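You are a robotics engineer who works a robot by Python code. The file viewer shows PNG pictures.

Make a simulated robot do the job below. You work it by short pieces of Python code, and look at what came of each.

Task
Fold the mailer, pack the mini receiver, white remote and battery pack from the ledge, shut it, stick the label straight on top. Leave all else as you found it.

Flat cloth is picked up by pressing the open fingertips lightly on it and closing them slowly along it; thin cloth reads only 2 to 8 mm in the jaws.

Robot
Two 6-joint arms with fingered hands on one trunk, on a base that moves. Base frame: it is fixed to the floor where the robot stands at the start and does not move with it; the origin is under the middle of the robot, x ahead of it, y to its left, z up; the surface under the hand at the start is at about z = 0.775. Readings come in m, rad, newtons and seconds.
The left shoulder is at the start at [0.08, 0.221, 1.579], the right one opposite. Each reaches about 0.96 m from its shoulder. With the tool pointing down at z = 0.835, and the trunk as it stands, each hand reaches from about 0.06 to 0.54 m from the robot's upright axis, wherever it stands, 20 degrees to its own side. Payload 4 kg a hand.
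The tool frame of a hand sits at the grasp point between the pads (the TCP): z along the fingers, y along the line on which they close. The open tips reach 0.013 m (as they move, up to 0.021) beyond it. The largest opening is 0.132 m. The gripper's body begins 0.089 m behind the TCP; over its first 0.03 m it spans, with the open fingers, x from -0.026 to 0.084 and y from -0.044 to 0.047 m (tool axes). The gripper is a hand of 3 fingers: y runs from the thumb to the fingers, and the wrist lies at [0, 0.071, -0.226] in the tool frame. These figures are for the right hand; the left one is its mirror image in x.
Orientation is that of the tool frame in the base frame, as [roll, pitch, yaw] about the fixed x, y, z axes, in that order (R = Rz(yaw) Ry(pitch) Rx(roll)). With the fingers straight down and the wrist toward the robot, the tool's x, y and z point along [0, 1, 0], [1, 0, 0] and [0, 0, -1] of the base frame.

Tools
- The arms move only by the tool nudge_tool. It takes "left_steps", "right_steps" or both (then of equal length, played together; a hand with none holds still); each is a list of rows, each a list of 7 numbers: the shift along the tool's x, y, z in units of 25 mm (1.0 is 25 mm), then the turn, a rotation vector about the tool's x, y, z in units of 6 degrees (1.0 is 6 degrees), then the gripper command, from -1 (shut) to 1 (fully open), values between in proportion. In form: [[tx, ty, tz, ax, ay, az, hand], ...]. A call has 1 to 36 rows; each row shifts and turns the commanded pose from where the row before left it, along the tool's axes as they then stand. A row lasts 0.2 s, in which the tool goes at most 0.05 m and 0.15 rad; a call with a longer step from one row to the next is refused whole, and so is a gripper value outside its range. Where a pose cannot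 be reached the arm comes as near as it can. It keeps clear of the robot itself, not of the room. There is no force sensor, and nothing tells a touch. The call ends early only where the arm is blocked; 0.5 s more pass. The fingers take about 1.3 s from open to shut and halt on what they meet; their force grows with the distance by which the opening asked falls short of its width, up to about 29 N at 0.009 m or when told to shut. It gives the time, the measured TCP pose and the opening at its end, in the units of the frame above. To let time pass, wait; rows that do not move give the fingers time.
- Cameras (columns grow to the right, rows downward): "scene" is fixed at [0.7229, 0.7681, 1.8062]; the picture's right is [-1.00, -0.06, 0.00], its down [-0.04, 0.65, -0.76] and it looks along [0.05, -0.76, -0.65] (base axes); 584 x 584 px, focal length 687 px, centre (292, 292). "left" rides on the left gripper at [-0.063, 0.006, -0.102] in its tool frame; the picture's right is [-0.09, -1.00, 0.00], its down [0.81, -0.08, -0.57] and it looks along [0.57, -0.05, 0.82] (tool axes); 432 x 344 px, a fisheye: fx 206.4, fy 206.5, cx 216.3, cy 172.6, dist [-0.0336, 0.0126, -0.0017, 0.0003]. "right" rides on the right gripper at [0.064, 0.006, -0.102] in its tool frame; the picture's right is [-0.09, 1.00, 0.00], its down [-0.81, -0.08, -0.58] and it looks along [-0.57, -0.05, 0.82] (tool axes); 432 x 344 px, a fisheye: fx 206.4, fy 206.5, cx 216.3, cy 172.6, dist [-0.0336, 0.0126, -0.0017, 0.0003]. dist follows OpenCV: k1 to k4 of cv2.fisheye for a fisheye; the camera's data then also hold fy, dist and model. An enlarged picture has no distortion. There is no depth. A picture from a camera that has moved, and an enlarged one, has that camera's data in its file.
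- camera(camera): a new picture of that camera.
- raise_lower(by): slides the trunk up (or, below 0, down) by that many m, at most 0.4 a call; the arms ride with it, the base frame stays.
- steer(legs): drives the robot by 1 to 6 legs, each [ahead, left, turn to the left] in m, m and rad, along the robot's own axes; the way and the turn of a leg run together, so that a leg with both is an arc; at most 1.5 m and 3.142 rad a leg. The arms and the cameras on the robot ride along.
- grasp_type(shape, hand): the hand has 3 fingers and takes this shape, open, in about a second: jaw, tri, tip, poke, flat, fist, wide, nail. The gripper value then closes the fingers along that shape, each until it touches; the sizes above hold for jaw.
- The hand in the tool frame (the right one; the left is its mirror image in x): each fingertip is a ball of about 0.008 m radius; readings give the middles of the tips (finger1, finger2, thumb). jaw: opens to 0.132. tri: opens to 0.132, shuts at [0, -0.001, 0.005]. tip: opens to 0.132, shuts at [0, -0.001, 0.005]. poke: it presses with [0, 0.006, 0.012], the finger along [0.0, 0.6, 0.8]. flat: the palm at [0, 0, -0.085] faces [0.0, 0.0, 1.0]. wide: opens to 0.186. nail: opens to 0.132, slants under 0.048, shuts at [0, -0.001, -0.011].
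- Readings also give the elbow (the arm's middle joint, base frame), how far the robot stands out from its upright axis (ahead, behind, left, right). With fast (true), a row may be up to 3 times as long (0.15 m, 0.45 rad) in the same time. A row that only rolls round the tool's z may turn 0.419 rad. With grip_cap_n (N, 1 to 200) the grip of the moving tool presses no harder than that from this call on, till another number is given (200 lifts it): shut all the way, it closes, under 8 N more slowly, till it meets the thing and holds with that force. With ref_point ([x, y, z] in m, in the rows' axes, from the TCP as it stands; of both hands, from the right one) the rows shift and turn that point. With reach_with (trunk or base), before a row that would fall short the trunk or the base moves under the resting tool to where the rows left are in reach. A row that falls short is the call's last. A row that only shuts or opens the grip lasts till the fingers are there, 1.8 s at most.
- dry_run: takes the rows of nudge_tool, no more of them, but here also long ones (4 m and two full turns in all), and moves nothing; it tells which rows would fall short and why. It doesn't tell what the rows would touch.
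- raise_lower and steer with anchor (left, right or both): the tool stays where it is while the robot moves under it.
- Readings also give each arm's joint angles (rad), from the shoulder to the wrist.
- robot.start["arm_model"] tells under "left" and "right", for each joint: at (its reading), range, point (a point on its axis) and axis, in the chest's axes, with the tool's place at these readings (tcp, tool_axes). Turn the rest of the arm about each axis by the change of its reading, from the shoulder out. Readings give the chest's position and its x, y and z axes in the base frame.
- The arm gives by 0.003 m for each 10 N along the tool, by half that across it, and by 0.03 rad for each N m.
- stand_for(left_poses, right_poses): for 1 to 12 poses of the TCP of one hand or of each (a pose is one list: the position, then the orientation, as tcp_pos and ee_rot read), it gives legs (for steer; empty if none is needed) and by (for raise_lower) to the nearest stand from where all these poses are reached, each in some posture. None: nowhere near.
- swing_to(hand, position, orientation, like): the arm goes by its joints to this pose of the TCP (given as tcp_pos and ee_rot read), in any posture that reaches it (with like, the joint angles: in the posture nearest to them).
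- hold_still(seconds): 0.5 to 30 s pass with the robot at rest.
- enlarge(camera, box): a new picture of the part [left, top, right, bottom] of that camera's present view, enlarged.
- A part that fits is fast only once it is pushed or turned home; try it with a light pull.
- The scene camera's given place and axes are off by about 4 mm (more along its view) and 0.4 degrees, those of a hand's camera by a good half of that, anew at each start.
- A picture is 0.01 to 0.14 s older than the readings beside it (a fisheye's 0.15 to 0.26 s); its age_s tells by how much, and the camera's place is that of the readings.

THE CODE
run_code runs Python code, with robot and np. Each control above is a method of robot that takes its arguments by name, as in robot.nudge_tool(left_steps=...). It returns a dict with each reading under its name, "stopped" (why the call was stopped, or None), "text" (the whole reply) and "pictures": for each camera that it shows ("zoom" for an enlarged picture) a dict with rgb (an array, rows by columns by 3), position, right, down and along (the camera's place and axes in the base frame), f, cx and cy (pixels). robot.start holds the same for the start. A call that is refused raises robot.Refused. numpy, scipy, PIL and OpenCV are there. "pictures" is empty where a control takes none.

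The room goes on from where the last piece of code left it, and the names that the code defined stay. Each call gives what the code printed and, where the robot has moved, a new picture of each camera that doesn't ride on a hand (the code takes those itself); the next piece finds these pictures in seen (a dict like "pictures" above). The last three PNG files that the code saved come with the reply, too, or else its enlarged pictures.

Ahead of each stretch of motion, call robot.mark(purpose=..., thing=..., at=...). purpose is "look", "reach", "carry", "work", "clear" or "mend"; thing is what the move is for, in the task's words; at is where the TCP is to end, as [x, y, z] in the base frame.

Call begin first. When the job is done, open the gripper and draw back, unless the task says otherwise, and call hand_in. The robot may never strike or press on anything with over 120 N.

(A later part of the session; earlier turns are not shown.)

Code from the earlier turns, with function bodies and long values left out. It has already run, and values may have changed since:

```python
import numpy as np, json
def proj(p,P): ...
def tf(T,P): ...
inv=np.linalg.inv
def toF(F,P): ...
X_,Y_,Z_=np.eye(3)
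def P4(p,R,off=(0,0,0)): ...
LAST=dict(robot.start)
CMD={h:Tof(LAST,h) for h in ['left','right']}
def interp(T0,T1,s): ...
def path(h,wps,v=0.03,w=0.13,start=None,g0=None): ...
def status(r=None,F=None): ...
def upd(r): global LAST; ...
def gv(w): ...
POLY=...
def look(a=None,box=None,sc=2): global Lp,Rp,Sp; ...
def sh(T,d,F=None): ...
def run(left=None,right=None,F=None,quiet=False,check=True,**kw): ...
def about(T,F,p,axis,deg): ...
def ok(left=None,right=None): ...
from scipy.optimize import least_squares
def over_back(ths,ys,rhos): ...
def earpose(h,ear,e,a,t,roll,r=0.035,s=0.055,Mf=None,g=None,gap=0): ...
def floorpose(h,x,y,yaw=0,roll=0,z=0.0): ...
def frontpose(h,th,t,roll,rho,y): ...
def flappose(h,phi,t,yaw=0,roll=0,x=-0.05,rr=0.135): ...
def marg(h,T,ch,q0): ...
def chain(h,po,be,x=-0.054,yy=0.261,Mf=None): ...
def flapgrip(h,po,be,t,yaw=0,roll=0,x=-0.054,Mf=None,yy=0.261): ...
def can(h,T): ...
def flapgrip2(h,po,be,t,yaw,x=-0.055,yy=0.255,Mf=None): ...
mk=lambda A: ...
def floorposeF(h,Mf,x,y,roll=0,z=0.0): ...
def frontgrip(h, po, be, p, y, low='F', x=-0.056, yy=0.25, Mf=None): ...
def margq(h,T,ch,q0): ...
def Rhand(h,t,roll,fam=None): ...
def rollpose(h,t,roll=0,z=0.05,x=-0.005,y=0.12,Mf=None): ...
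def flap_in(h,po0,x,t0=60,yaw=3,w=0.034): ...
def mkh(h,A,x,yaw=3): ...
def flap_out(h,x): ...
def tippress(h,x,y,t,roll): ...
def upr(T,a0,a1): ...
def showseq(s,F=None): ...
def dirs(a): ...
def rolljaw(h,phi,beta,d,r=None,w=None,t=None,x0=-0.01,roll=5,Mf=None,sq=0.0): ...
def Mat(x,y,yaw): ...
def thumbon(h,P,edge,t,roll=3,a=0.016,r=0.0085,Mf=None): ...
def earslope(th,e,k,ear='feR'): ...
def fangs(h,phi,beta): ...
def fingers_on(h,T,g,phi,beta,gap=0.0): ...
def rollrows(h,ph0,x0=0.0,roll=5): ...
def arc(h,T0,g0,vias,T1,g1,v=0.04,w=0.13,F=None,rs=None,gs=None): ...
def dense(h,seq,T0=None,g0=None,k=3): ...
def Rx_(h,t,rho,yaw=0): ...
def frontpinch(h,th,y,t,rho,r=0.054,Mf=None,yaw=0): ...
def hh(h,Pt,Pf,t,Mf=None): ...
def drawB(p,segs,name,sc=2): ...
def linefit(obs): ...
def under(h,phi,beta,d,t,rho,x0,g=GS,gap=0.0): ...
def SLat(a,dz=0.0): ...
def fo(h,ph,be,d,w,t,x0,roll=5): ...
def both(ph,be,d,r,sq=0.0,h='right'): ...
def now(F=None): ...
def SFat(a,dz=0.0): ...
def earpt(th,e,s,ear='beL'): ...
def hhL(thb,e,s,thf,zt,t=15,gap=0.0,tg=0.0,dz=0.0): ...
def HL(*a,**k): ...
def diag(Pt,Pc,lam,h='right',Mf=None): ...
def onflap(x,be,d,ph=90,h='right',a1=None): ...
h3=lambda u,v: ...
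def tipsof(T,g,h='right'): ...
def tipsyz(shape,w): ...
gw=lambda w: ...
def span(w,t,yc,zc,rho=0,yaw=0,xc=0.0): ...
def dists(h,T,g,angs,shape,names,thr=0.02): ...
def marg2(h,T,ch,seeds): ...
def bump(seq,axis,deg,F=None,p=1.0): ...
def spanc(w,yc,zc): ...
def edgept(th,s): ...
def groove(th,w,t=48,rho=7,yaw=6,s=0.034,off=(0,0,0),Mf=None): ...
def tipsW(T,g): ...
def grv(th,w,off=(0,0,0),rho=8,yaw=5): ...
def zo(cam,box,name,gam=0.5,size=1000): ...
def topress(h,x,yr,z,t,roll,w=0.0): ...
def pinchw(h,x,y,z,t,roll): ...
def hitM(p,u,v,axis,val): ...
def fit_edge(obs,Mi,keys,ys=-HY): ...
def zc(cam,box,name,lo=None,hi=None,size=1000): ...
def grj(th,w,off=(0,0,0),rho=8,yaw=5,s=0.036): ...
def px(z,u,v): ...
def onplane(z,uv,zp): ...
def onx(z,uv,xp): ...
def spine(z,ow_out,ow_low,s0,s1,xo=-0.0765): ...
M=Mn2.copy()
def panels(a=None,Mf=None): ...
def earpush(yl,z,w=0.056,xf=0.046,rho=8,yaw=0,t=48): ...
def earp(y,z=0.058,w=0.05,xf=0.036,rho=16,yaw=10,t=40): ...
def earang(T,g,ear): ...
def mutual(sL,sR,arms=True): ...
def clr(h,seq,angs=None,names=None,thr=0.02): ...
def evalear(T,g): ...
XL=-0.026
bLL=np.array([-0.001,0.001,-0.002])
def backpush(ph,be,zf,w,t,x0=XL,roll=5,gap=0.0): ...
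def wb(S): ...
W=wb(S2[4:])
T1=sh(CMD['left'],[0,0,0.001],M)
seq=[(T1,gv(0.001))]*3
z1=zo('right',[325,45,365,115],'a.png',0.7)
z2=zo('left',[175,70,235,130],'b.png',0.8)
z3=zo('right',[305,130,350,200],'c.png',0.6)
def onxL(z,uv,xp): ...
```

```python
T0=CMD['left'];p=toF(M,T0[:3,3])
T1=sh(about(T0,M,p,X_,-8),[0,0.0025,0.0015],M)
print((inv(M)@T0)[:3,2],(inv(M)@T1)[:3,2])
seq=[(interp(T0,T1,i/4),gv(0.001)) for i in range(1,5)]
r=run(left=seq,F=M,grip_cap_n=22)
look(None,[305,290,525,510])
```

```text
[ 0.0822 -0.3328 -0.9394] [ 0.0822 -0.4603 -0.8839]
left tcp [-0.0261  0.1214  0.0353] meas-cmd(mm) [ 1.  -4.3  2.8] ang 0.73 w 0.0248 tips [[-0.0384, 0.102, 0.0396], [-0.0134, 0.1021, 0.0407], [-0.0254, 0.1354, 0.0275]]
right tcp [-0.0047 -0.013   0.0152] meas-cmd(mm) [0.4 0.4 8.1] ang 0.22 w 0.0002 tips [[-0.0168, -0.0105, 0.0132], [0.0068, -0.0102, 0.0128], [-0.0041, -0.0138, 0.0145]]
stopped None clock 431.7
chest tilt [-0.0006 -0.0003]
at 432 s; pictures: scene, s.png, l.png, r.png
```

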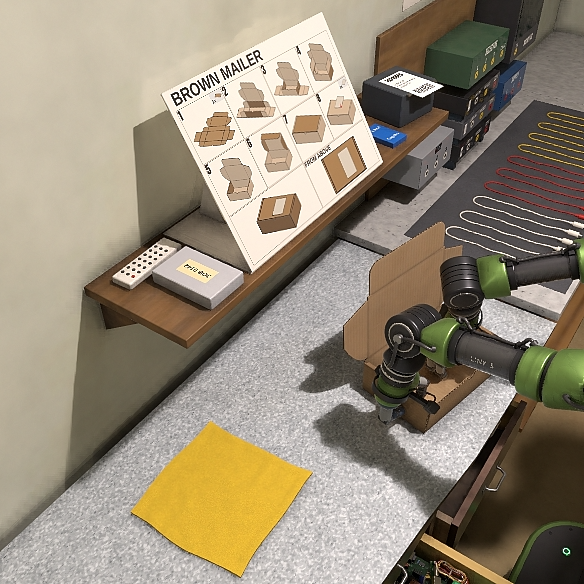

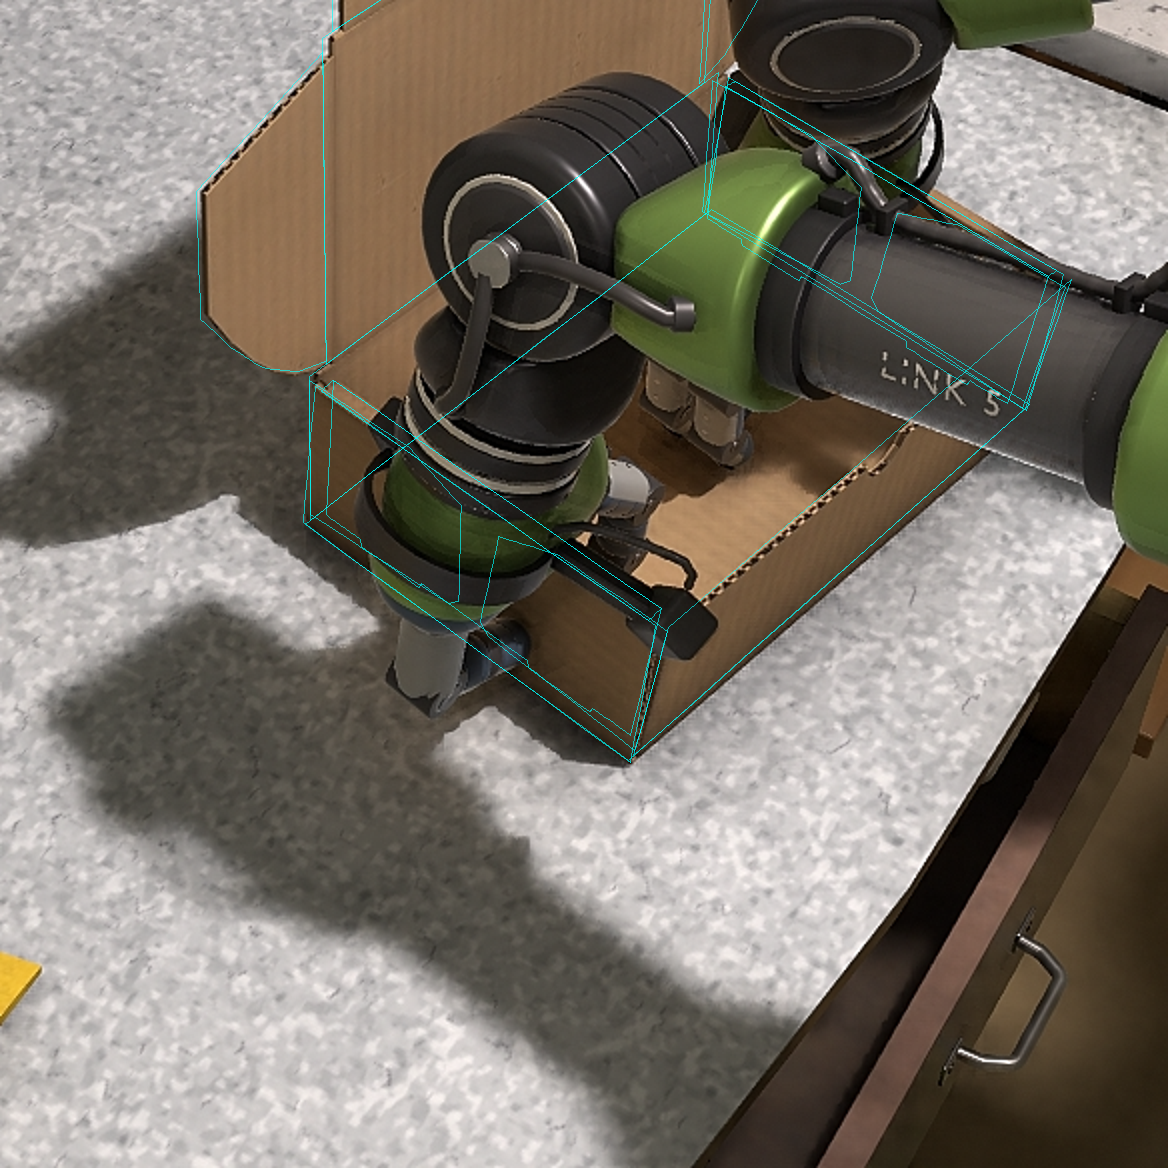

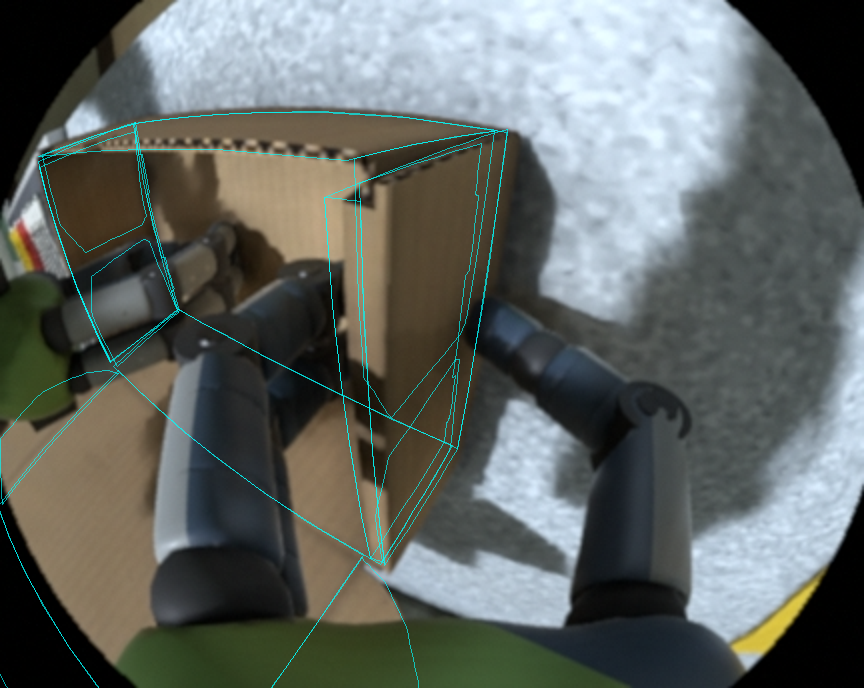

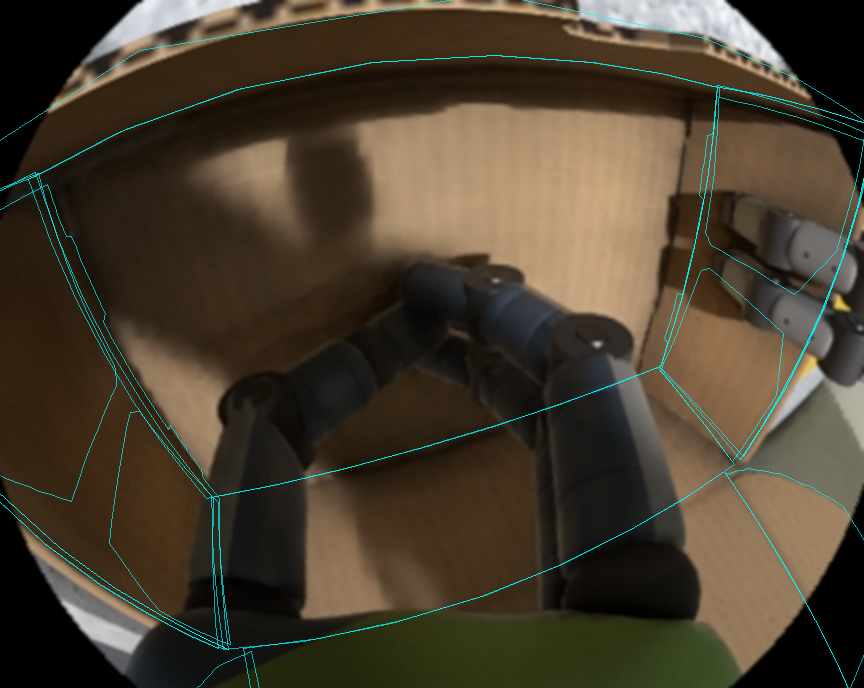

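```python
z1=zo('right',[325,45,365,115],'a.png',0.7)
z2=zo('left',[155,65,215,125],'b.png',0.8)
z3=zo('right',[310,150,400,250],'c.png',0.6)
print(LAST['text'])
```

```text
clock: 431.7
left_tcp_pos: [0.5727, -0.0928, 0.8088]
left_ee_rot: [2.674, -0.086, -0.745]
left_gripper_width: 0.0248
left_shape: jaw
left_fingertips: [[-0.012, 0.0197, 0.0039], [0.013, 0.0192, 0.0049], [0.0001, -0.016, 0.0007]]
left_joint angles: [-0.127, 0.155, 0.0, 1.19, -0.236, -1.253, -1.566]
left_elbow: [0.3279, 0.1527, 1.1523]
right_tcp_pos: [0.4966, -0.2056, 0.7887]
right_ee_rot: [2.841, 0.052, 2.39]
right_gripper_width: 0.0002
right_shape: jaw
right_fingertips: [[0.0122, 0.002, 0.002], [-0.0114, 0.0018, 0.0037], [-0.0006, -0.001, 0.0005]]
right_joint angles: [-0.48, 0.318, 0.0, 0.918, -0.339, -1.464, -0.801]
right_elbow: [0.1752, -0.1774, 1.1738]
left joints allow a turn about the tool's z of: [1.047, -1.92]
trunk travel left (down, up): [-0.771, 0.069]
robot x, y, heading: [0.0707, 0.0638, -0.549]
stands out: [0.553, 0.29, 0.302, 0.317]
chest position: [0.0723, 0.0649, 1.519]
chest axes: [[0.8536, -0.5209, -0.0006], [0.5209, 0.8536, -0.0003], [0.0007, 0.0, 1.0]]
at 432 s; pictures: a.png, b.png, c.png
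```

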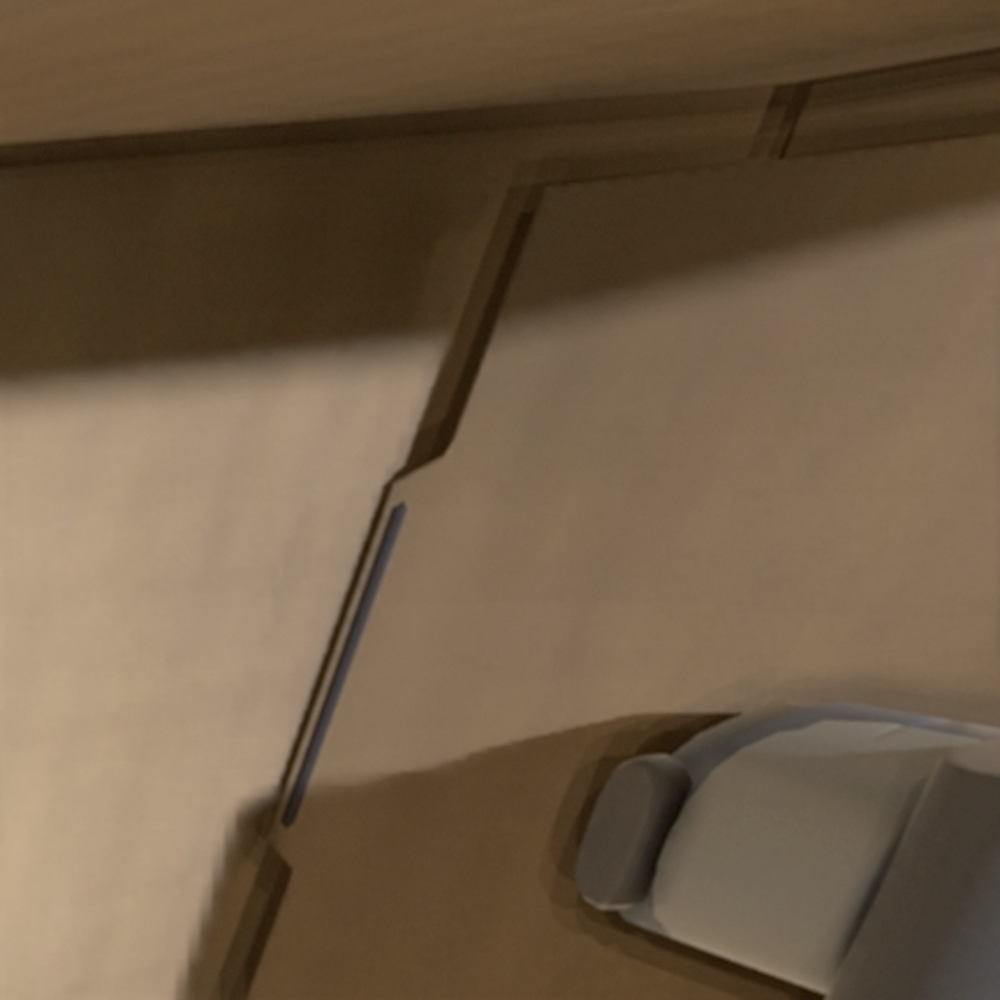

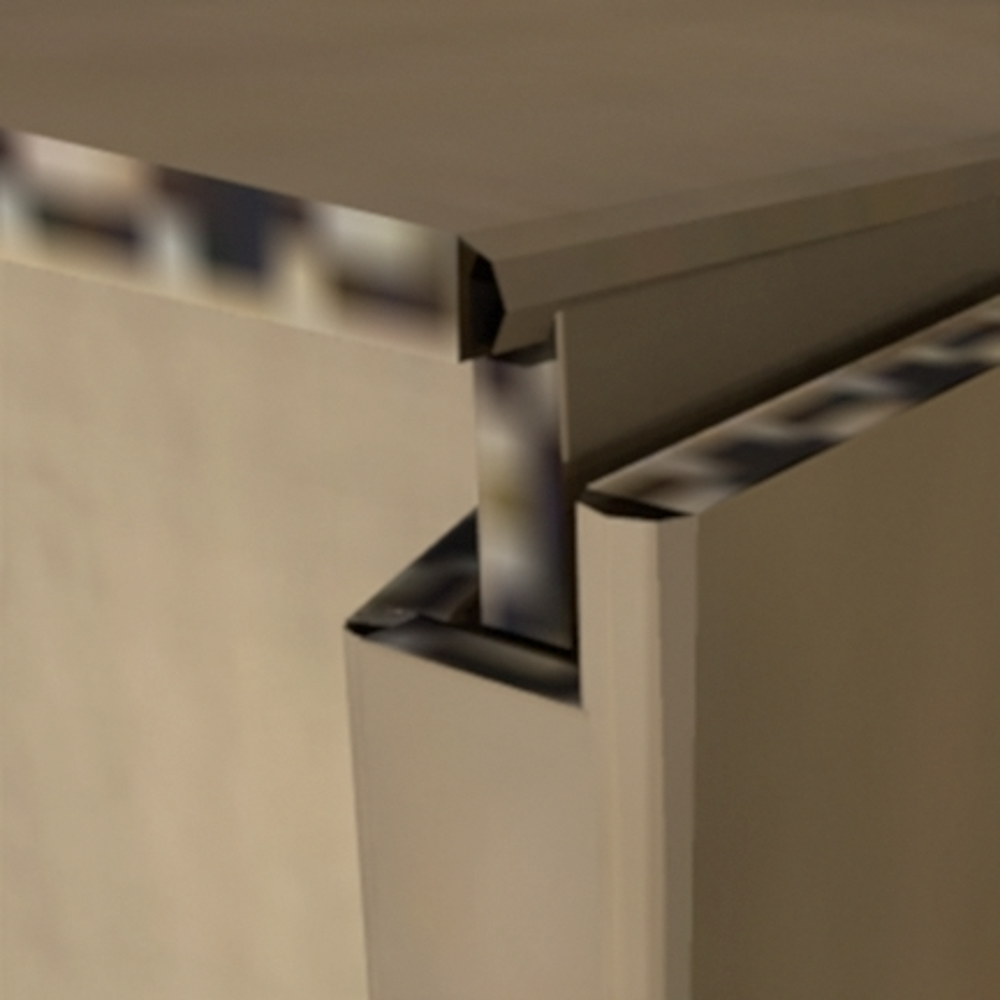

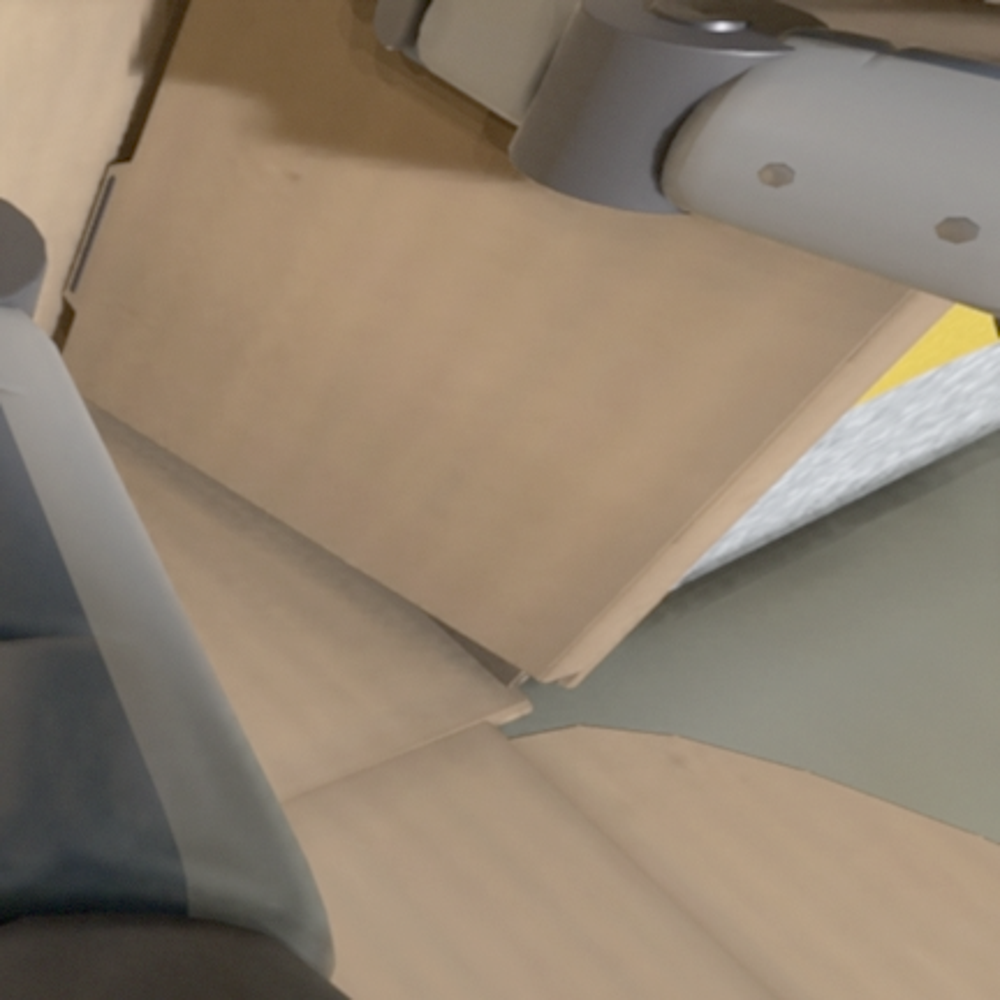

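```python
def pinchL(y,z,t,x=XL): return sh(M@P4([x,y,z],Rhand('left',t,5),[0,0,0]),bLL,M)
print(np.round(inv(M)@pinchL(0.1222,0.034,19.5),4)); print(np.round(inv(M)@W[3][0],4))
Ta=pinchL(0.1165,0.0195,20)
Tb=pinchL(0.1222,0.020,31)
s1=path('left',[(Ta,gv(0.031),0.005)]);s1=[(T,gv(0.031)) for T,g in s1]
s2=[(interp(Ta,Tb,i/6),-1) for i in range(1,7)]
print(len(s1))
print(mutual(s1+s2,[(CMD['right'],-1)]*len(s1+s2)))
ok(left=s1+s2)
```

```text
[[ 0.9962 -0.0291  0.0822 -0.027 ]
 [ 0.     -0.9426 -0.3338  0.1232]
 [ 0.0872  0.3325 -0.9391  0.032 ]
 [ 0.      0.      0.      1.    ]]
[[ 0.9962 -0.029   0.0822 -0.027 ]
 [ 0.     -0.943  -0.3328  0.1232]
 [ 0.0872  0.3316 -0.9394  0.032 ]
 [ 0.      0.      0.      1.    ]]
4
[48, 38, 28, 19, 27, 35, 43, 52, 60, 68]
['every row is in reach']
at 432 s; pictures: scene
```

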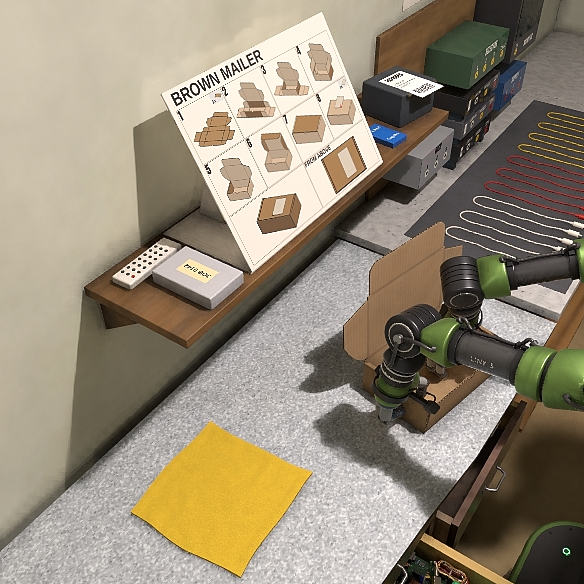

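```python
a_=dict(outL=89,spL=80,inL=95)
for T,g in (s1[-1],(Tb,gv(0.012))): print(dists('left',T,g,a_,None,['spL','front','back','lid','dustL'],0.03))
r=run(left=s1,F=M,grip_cap_n=13)
look(None,[305,290,525,510])
```

```text
{'f1B-spL': 9, 'f1A-spL': 11, 'f2A-spL': 22, 'f2B-spL': 22, 'f1B-front': 26, 'f2B-front': 27, 'palm-spL': 27, 'ftipB-front': 30}
{'f1B-spL': -6, 'f1A-spL': -4, 'f2A-spL': 1, 'f2B-spL': 2, 'f1B-front': 26, 'f2B-front': 27, 'ftipB-front': 30}
left tcp [-0.0263  0.1157  0.0216] meas-cmd(mm) [ 0.7 -1.8  4.1] ang 0.31 w 0.0323 tips [[-0.0394, 0.0936, 0.0249], [-0.0143, 0.093, 0.0259], [-0.0255, 0.135, 0.0137]]
right tcp [-0.0047 -0.013   0.0152] meas-cmd(mm) [0.4 0.4 8.1] ang 0.17 w 0.0002 tips [[-0.0168, -0.0105, 0.0132], [0.0068, -0.0102, 0.0128], [-0.0041, -0.0138, 0.0145]]
stopped None clock 433.1
chest tilt [ 0.     -0.0008]
at 433 s; pictures: scene, s.png, l.png, r.png
```

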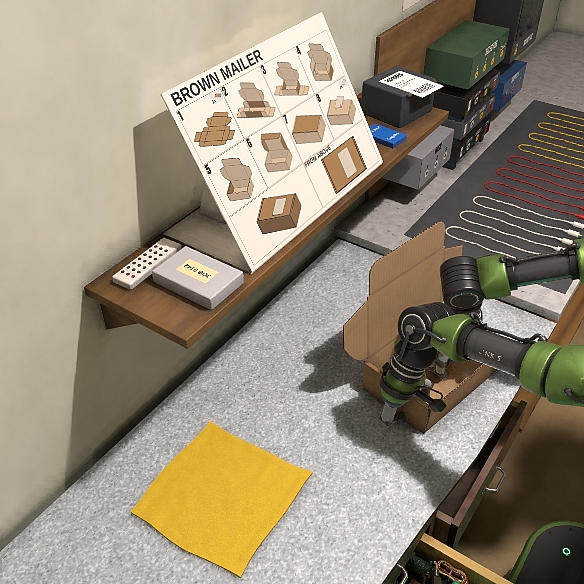

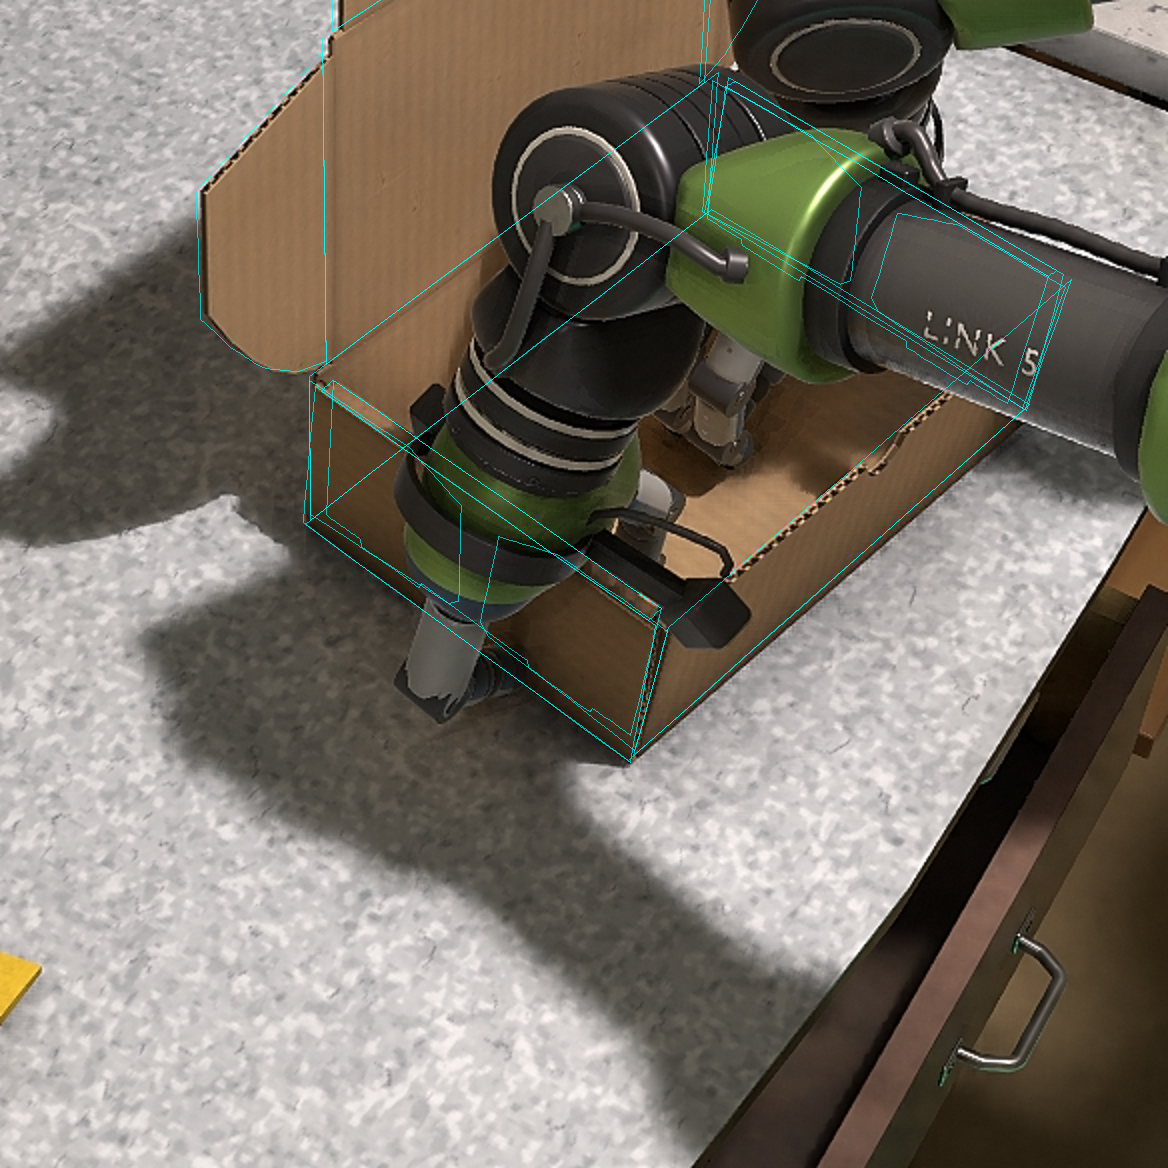

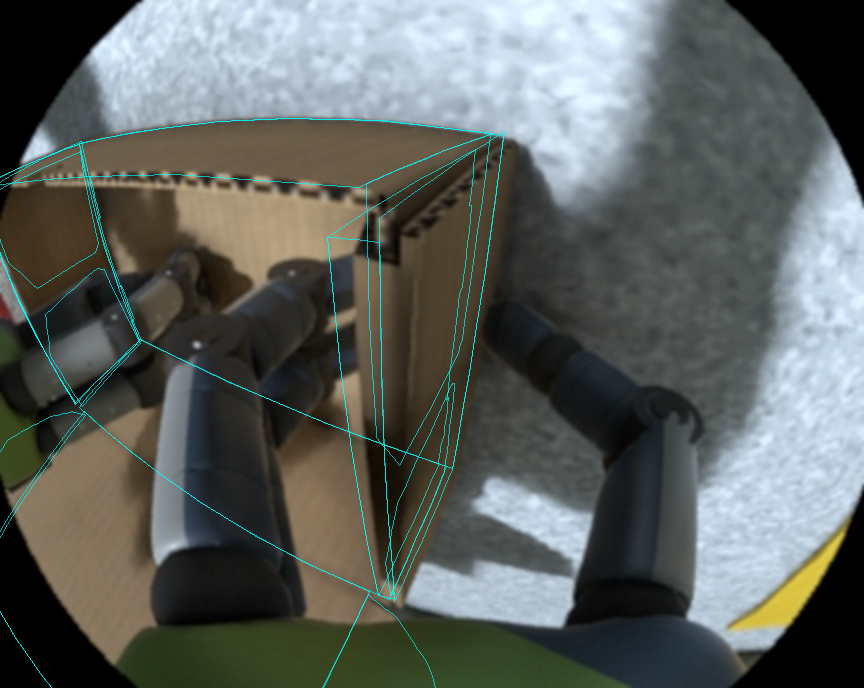

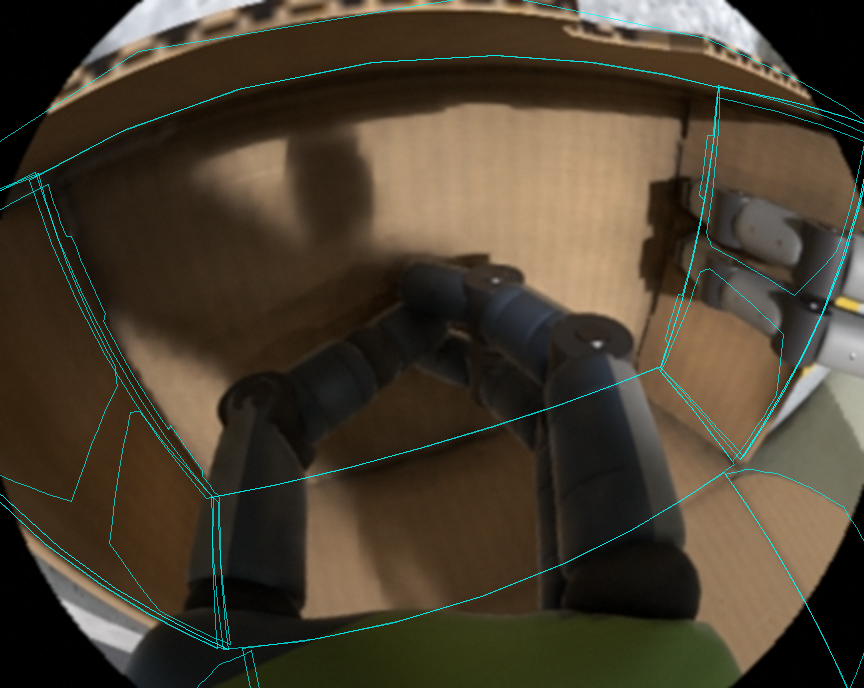

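```python
Tb=pinchL(0.1215,0.0205,22.5)
for w in (0.02,0.01): print(dists('left',Tb,gv(w),a_,None,['spL'],0.012))
s2=[(interp(CMD['left'],Tb,min(i/4,1)),-1) for i in range(1,7)]
r=run(left=s2,F=M,grip_cap_n=200)
look(None,[305,290,525,510])
```

```text
{'f1B-spL': 3, 'f1A-spL': 4, 'f2A-spL': 12}
{'f1B-spL': 0, 'f1A-spL': 2, 'f2A-spL': 10, 'f2B-spL': 10}
left tcp [-0.0271  0.1182  0.0202] meas-cmd(mm) [-0.1 -4.3  1.7] ang 0.12 w 0.0256 tips [[-0.0396, 0.1029, 0.0221], [-0.0155, 0.1036, 0.0242], [-0.0265, 0.1327, 0.0137]]
right tcp [-0.0047 -0.013   0.0152] meas-cmd(mm) [0.4 0.4 8.1] ang 0.17 w 0.0002 tips [[-0.0168, -0.0105, 0.0132], [0.0068, -0.0102, 0.0128], [-0.0041, -0.0138, 0.0145]]
stopped None clock 434.5
chest tilt [-0.0006 -0.0007]
at 435 s; pictures: scene, s.png, l.png, r.png
```

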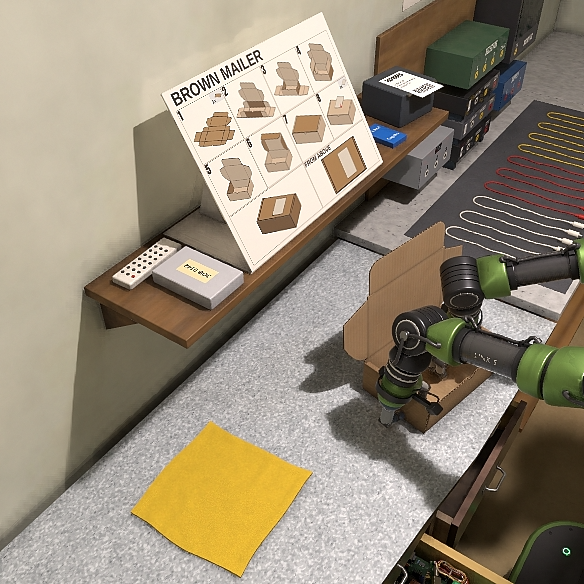

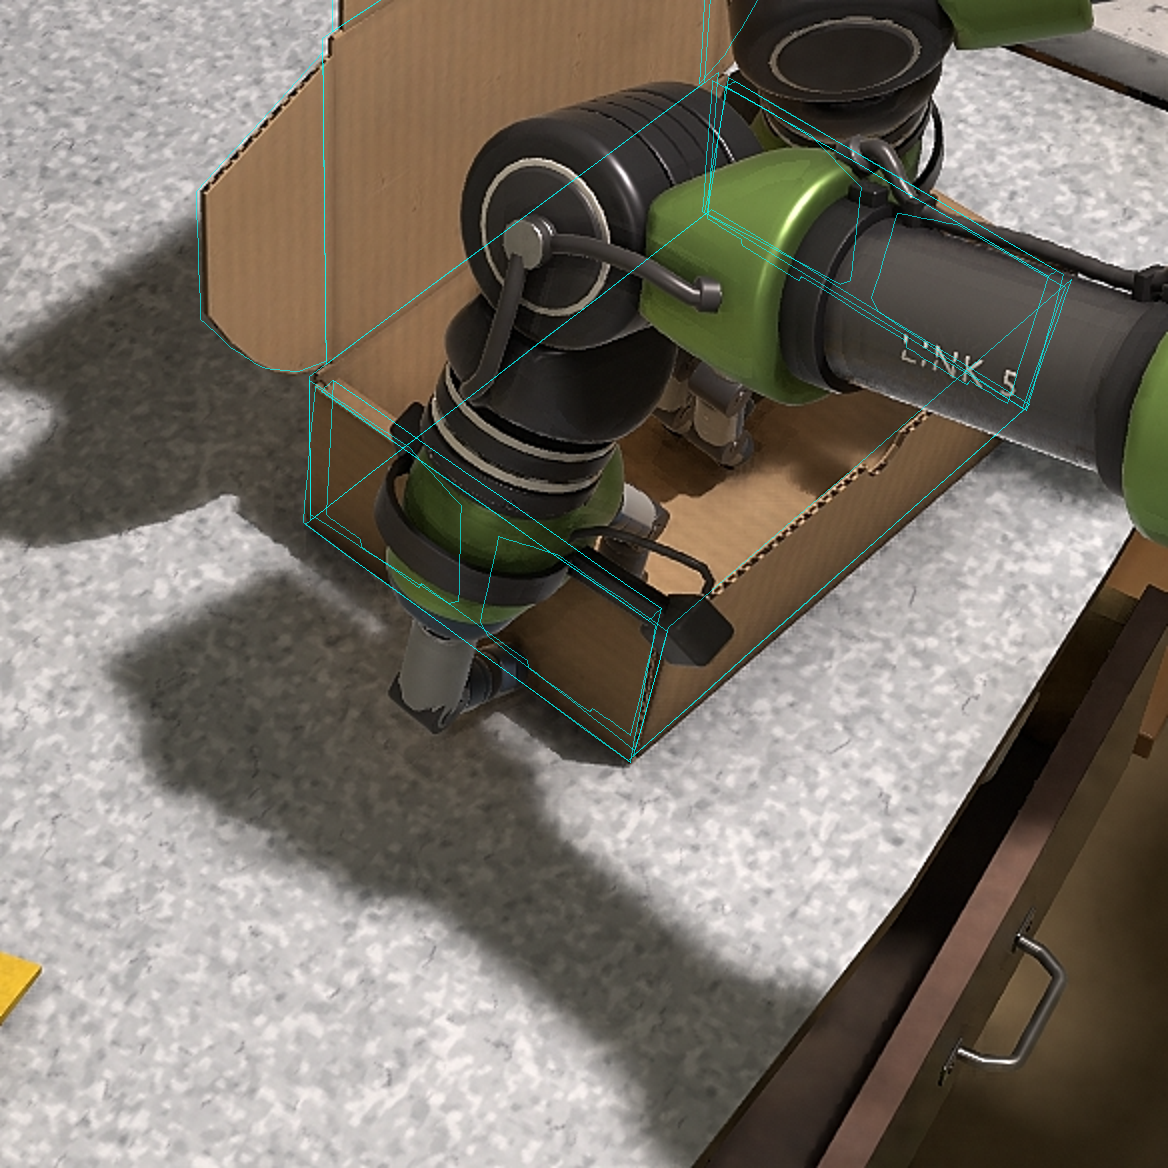

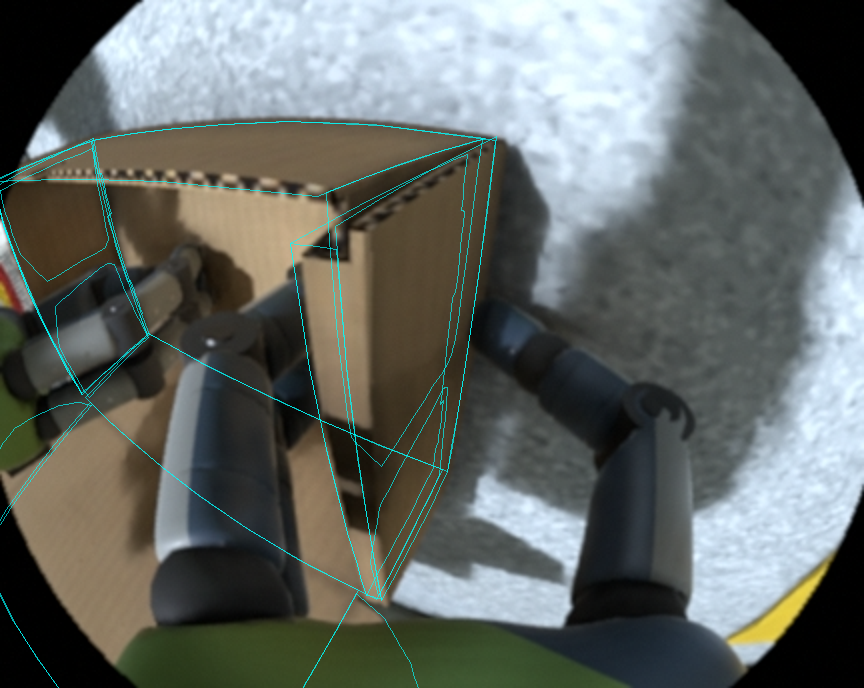

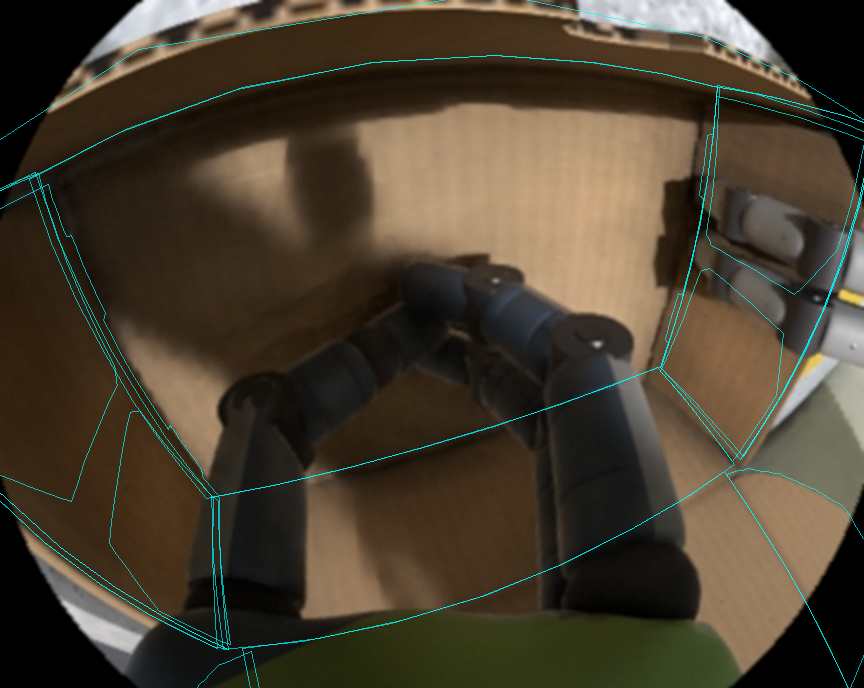

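```python
z1=zo('right',[330,45,370,115],'a.png',0.7)
z2=zo('left',[140,85,200,145],'b.png',0.8)
z3=zo('right',[310,130,355,200],'c.png',0.6)
print(LAST['left_fingertips'])
```

```text
[[-0.0123, 0.0153, 0.0031], [0.0119, 0.0147, 0.0028], [0.0001, -0.0159, 0.0005]]
at 435 s; pictures: a.png, b.png, c.png
```

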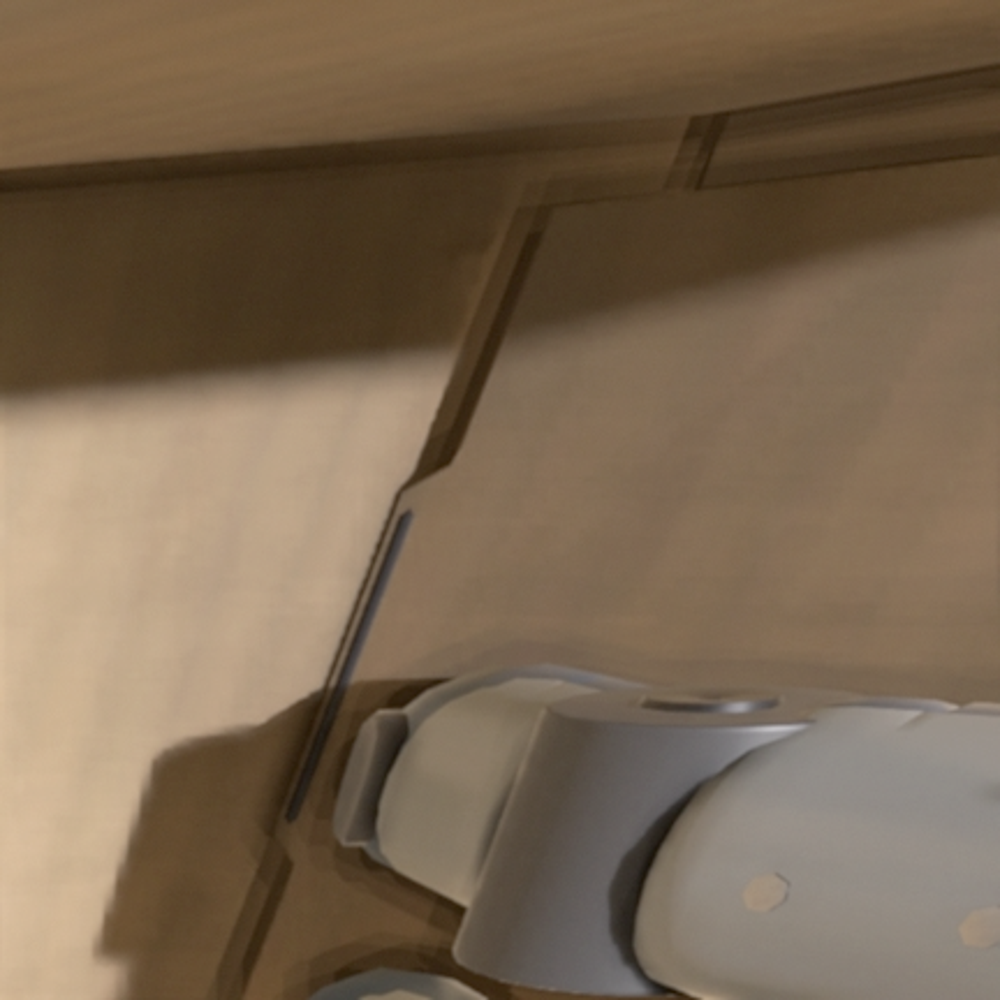

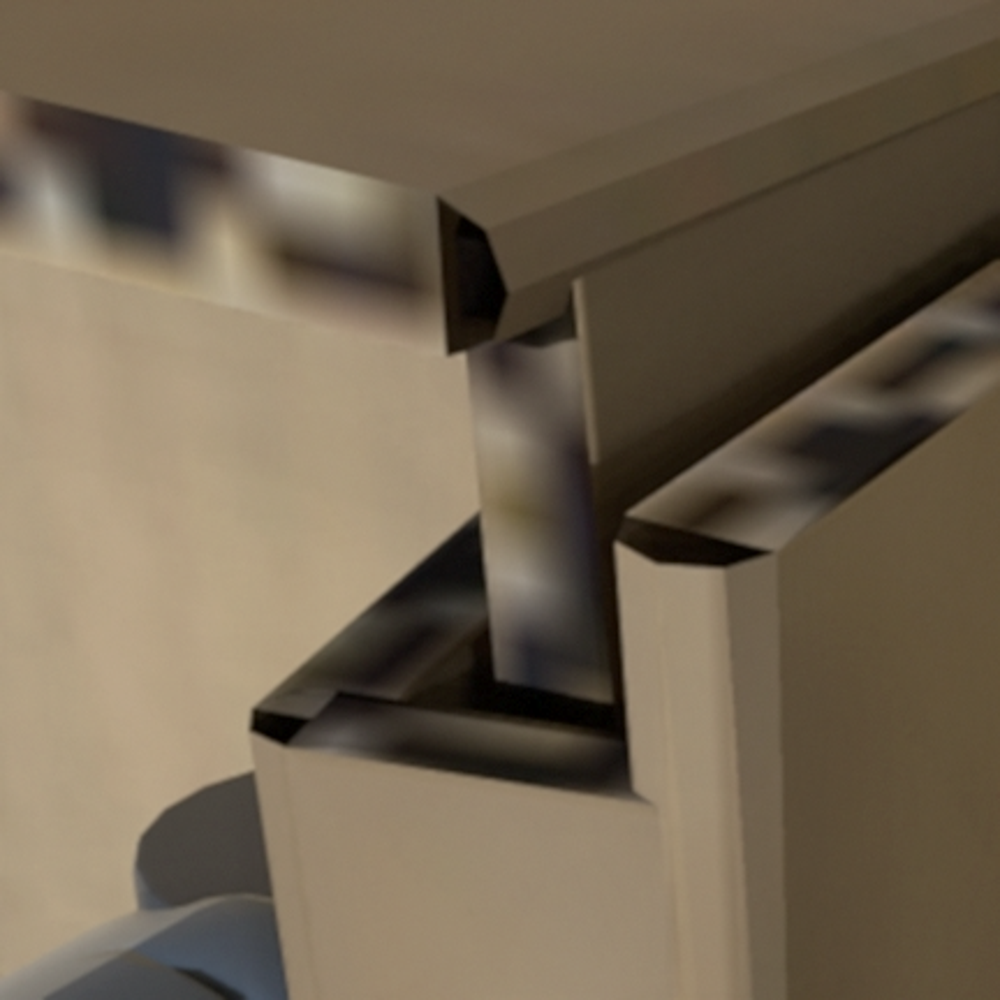

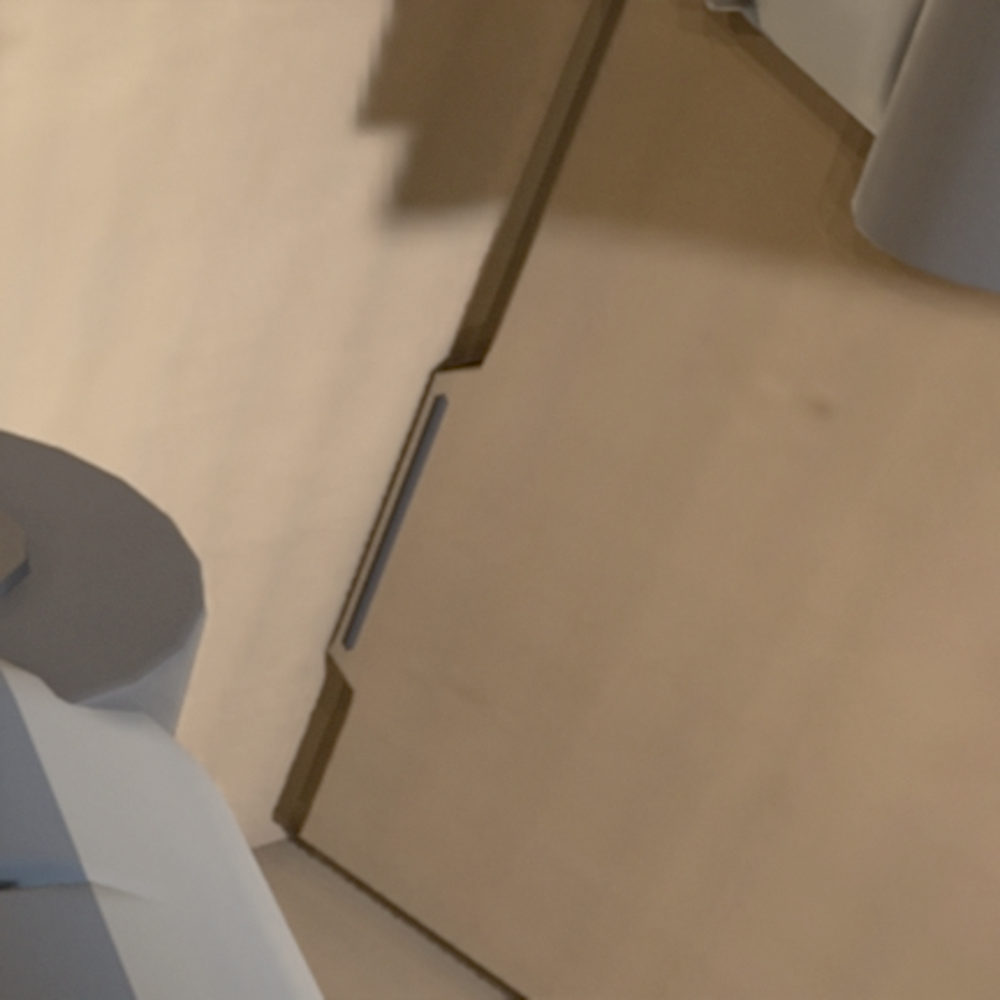

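```python
for z,uv in ((z1,(402,490)),(z1,(272,835)),(z3,(436,372)),(z3,(331,652))):
    print(hitM(z,*px(z,*uv),2,0.0016))
print('ear foot',hitM(z1,*px(z1,700,185),2,0.003),hitM(z1,*px(z1,668,188),2,0.0013))
for nm,uv,xp in (('ow top out',(778,552),-0.0745),('ow low out',(1000,365),-0.0745),('ow top in',(625,517),-0.0745),('spine s0',(635,795),-0.0715),('spine s1',(288,745),-0.0715),('flap top',(252,712),-0.0715),('flap low',(480,513),-0.0712),('ear',(497,680),-0.071),('ear',(612,702),-0.071)):
    print(nm,onxL(z2,uv,xp).round(1))
```

```text
[-0.0506  0.1086  0.0016]
[-0.0237  0.1085  0.0016]
[0.0325 0.1079 0.0016]
[0.0592 0.1078 0.0016]
ear foot [-0.0686  0.1255  0.003 ] [-0.0685  0.1248  0.0013]
ow top out [125.4  66.6]
ow low out [124.8  56.2]
ow top in [122.2  66.7]
spine s0 [124.9  71. ]
spine s1 [118.5  72.4]
flap top [117.2  71.7]
flap low [115.3  61.6]
ear [119.7  67.6]
ear [122.   67.3]
at 435 s; pictures: none, as the robot has not moved
```

```python
r=upd(robot.hold_still(seconds=1.0));status(F=M);print(LAST['left_fingertips'])
```

```text
left tcp [-0.0272  0.1187  0.0206] meas-cmd(mm) [-0.2 -3.8  2.1] ang 0.12 w 0.0232 tips [[-0.0397, 0.1034, 0.0225], [-0.015, 0.104, 0.0235], [-0.0265, 0.1332, 0.0141]]
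right tcp [-0.0047 -0.013   0.0152] meas-cmd(mm) [0.4 0.4 8.1] ang 0.17 w 0.0002 tips [[-0.0168, -0.0105, 0.0132], [0.0068, -0.0102, 0.0128], [-0.0041, -0.0138, 0.0145]]
stopped None clock 435.5
[[-0.0123, 0.0153, 0.0031], [0.0123, 0.0143, 0.0039], [0.0001, -0.0159, 0.0005]]
at 436 s; pictures: scene
```

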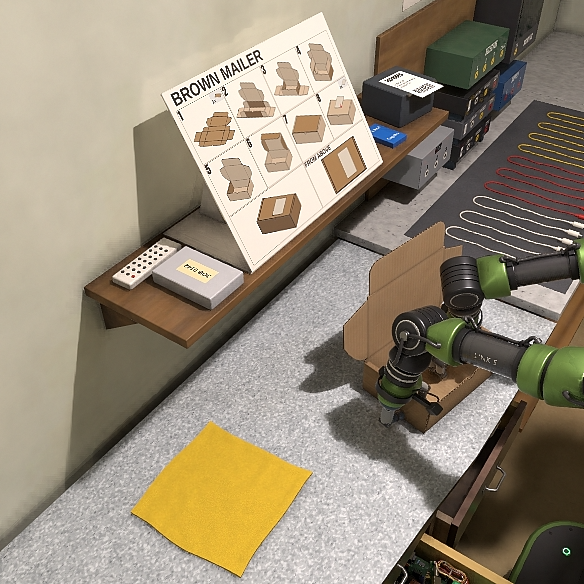

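```python
T0=CMD['left'];pth=toF(M,tf(T0,np.array(LAST['left_fingertips'][2])))
T1=sh(about(T0,M,pth,X_,-6),[0,0.0005,0.0005],M)
print(toF(M,T1[:3,3]),dists('left',T1,gv(0.013),a_,None,['spL'],0.012))
r=run(left=[(interp(T0,T1,i/4),-1) for i in range(1,5)],F=M)
print(LAST['left_fingertips'])
look(None,[305,290,525,510])
```

```text
[-0.027   0.1238  0.0205] {'f1B-spL': -2, 'f1A-spL': -1, 'f2A-spL': 3, 'f2B-spL': 4}
left tcp [-0.0275  0.1214  0.0205] meas-cmd(mm) [-0.5 -2.3  0. ] ang 0.44 w 0.0185 tips [[-0.0399, 0.112, 0.0223], [-0.0161, 0.1127, 0.0231], [-0.0273, 0.1326, 0.014]]
right tcp [-0.005  -0.0134  0.0152] meas-cmd(mm) [ 0.1 -0.   8.1] ang 0.21 w 0.0002 tips [[-0.0176, -0.0111, 0.0123], [0.0067, -0.011, 0.0134], [-0.0044, -0.0142, 0.0145]]
stopped None clock 436.9
chest tilt [-0.0012 -0.001 ]
[[-0.0123, 0.0096, 0.0018], [0.0115, 0.0086, 0.0028], [-0.0003, -0.0129, 0.0005]]
at 437 s; pictures: scene, s.png, l.png, r.png
```

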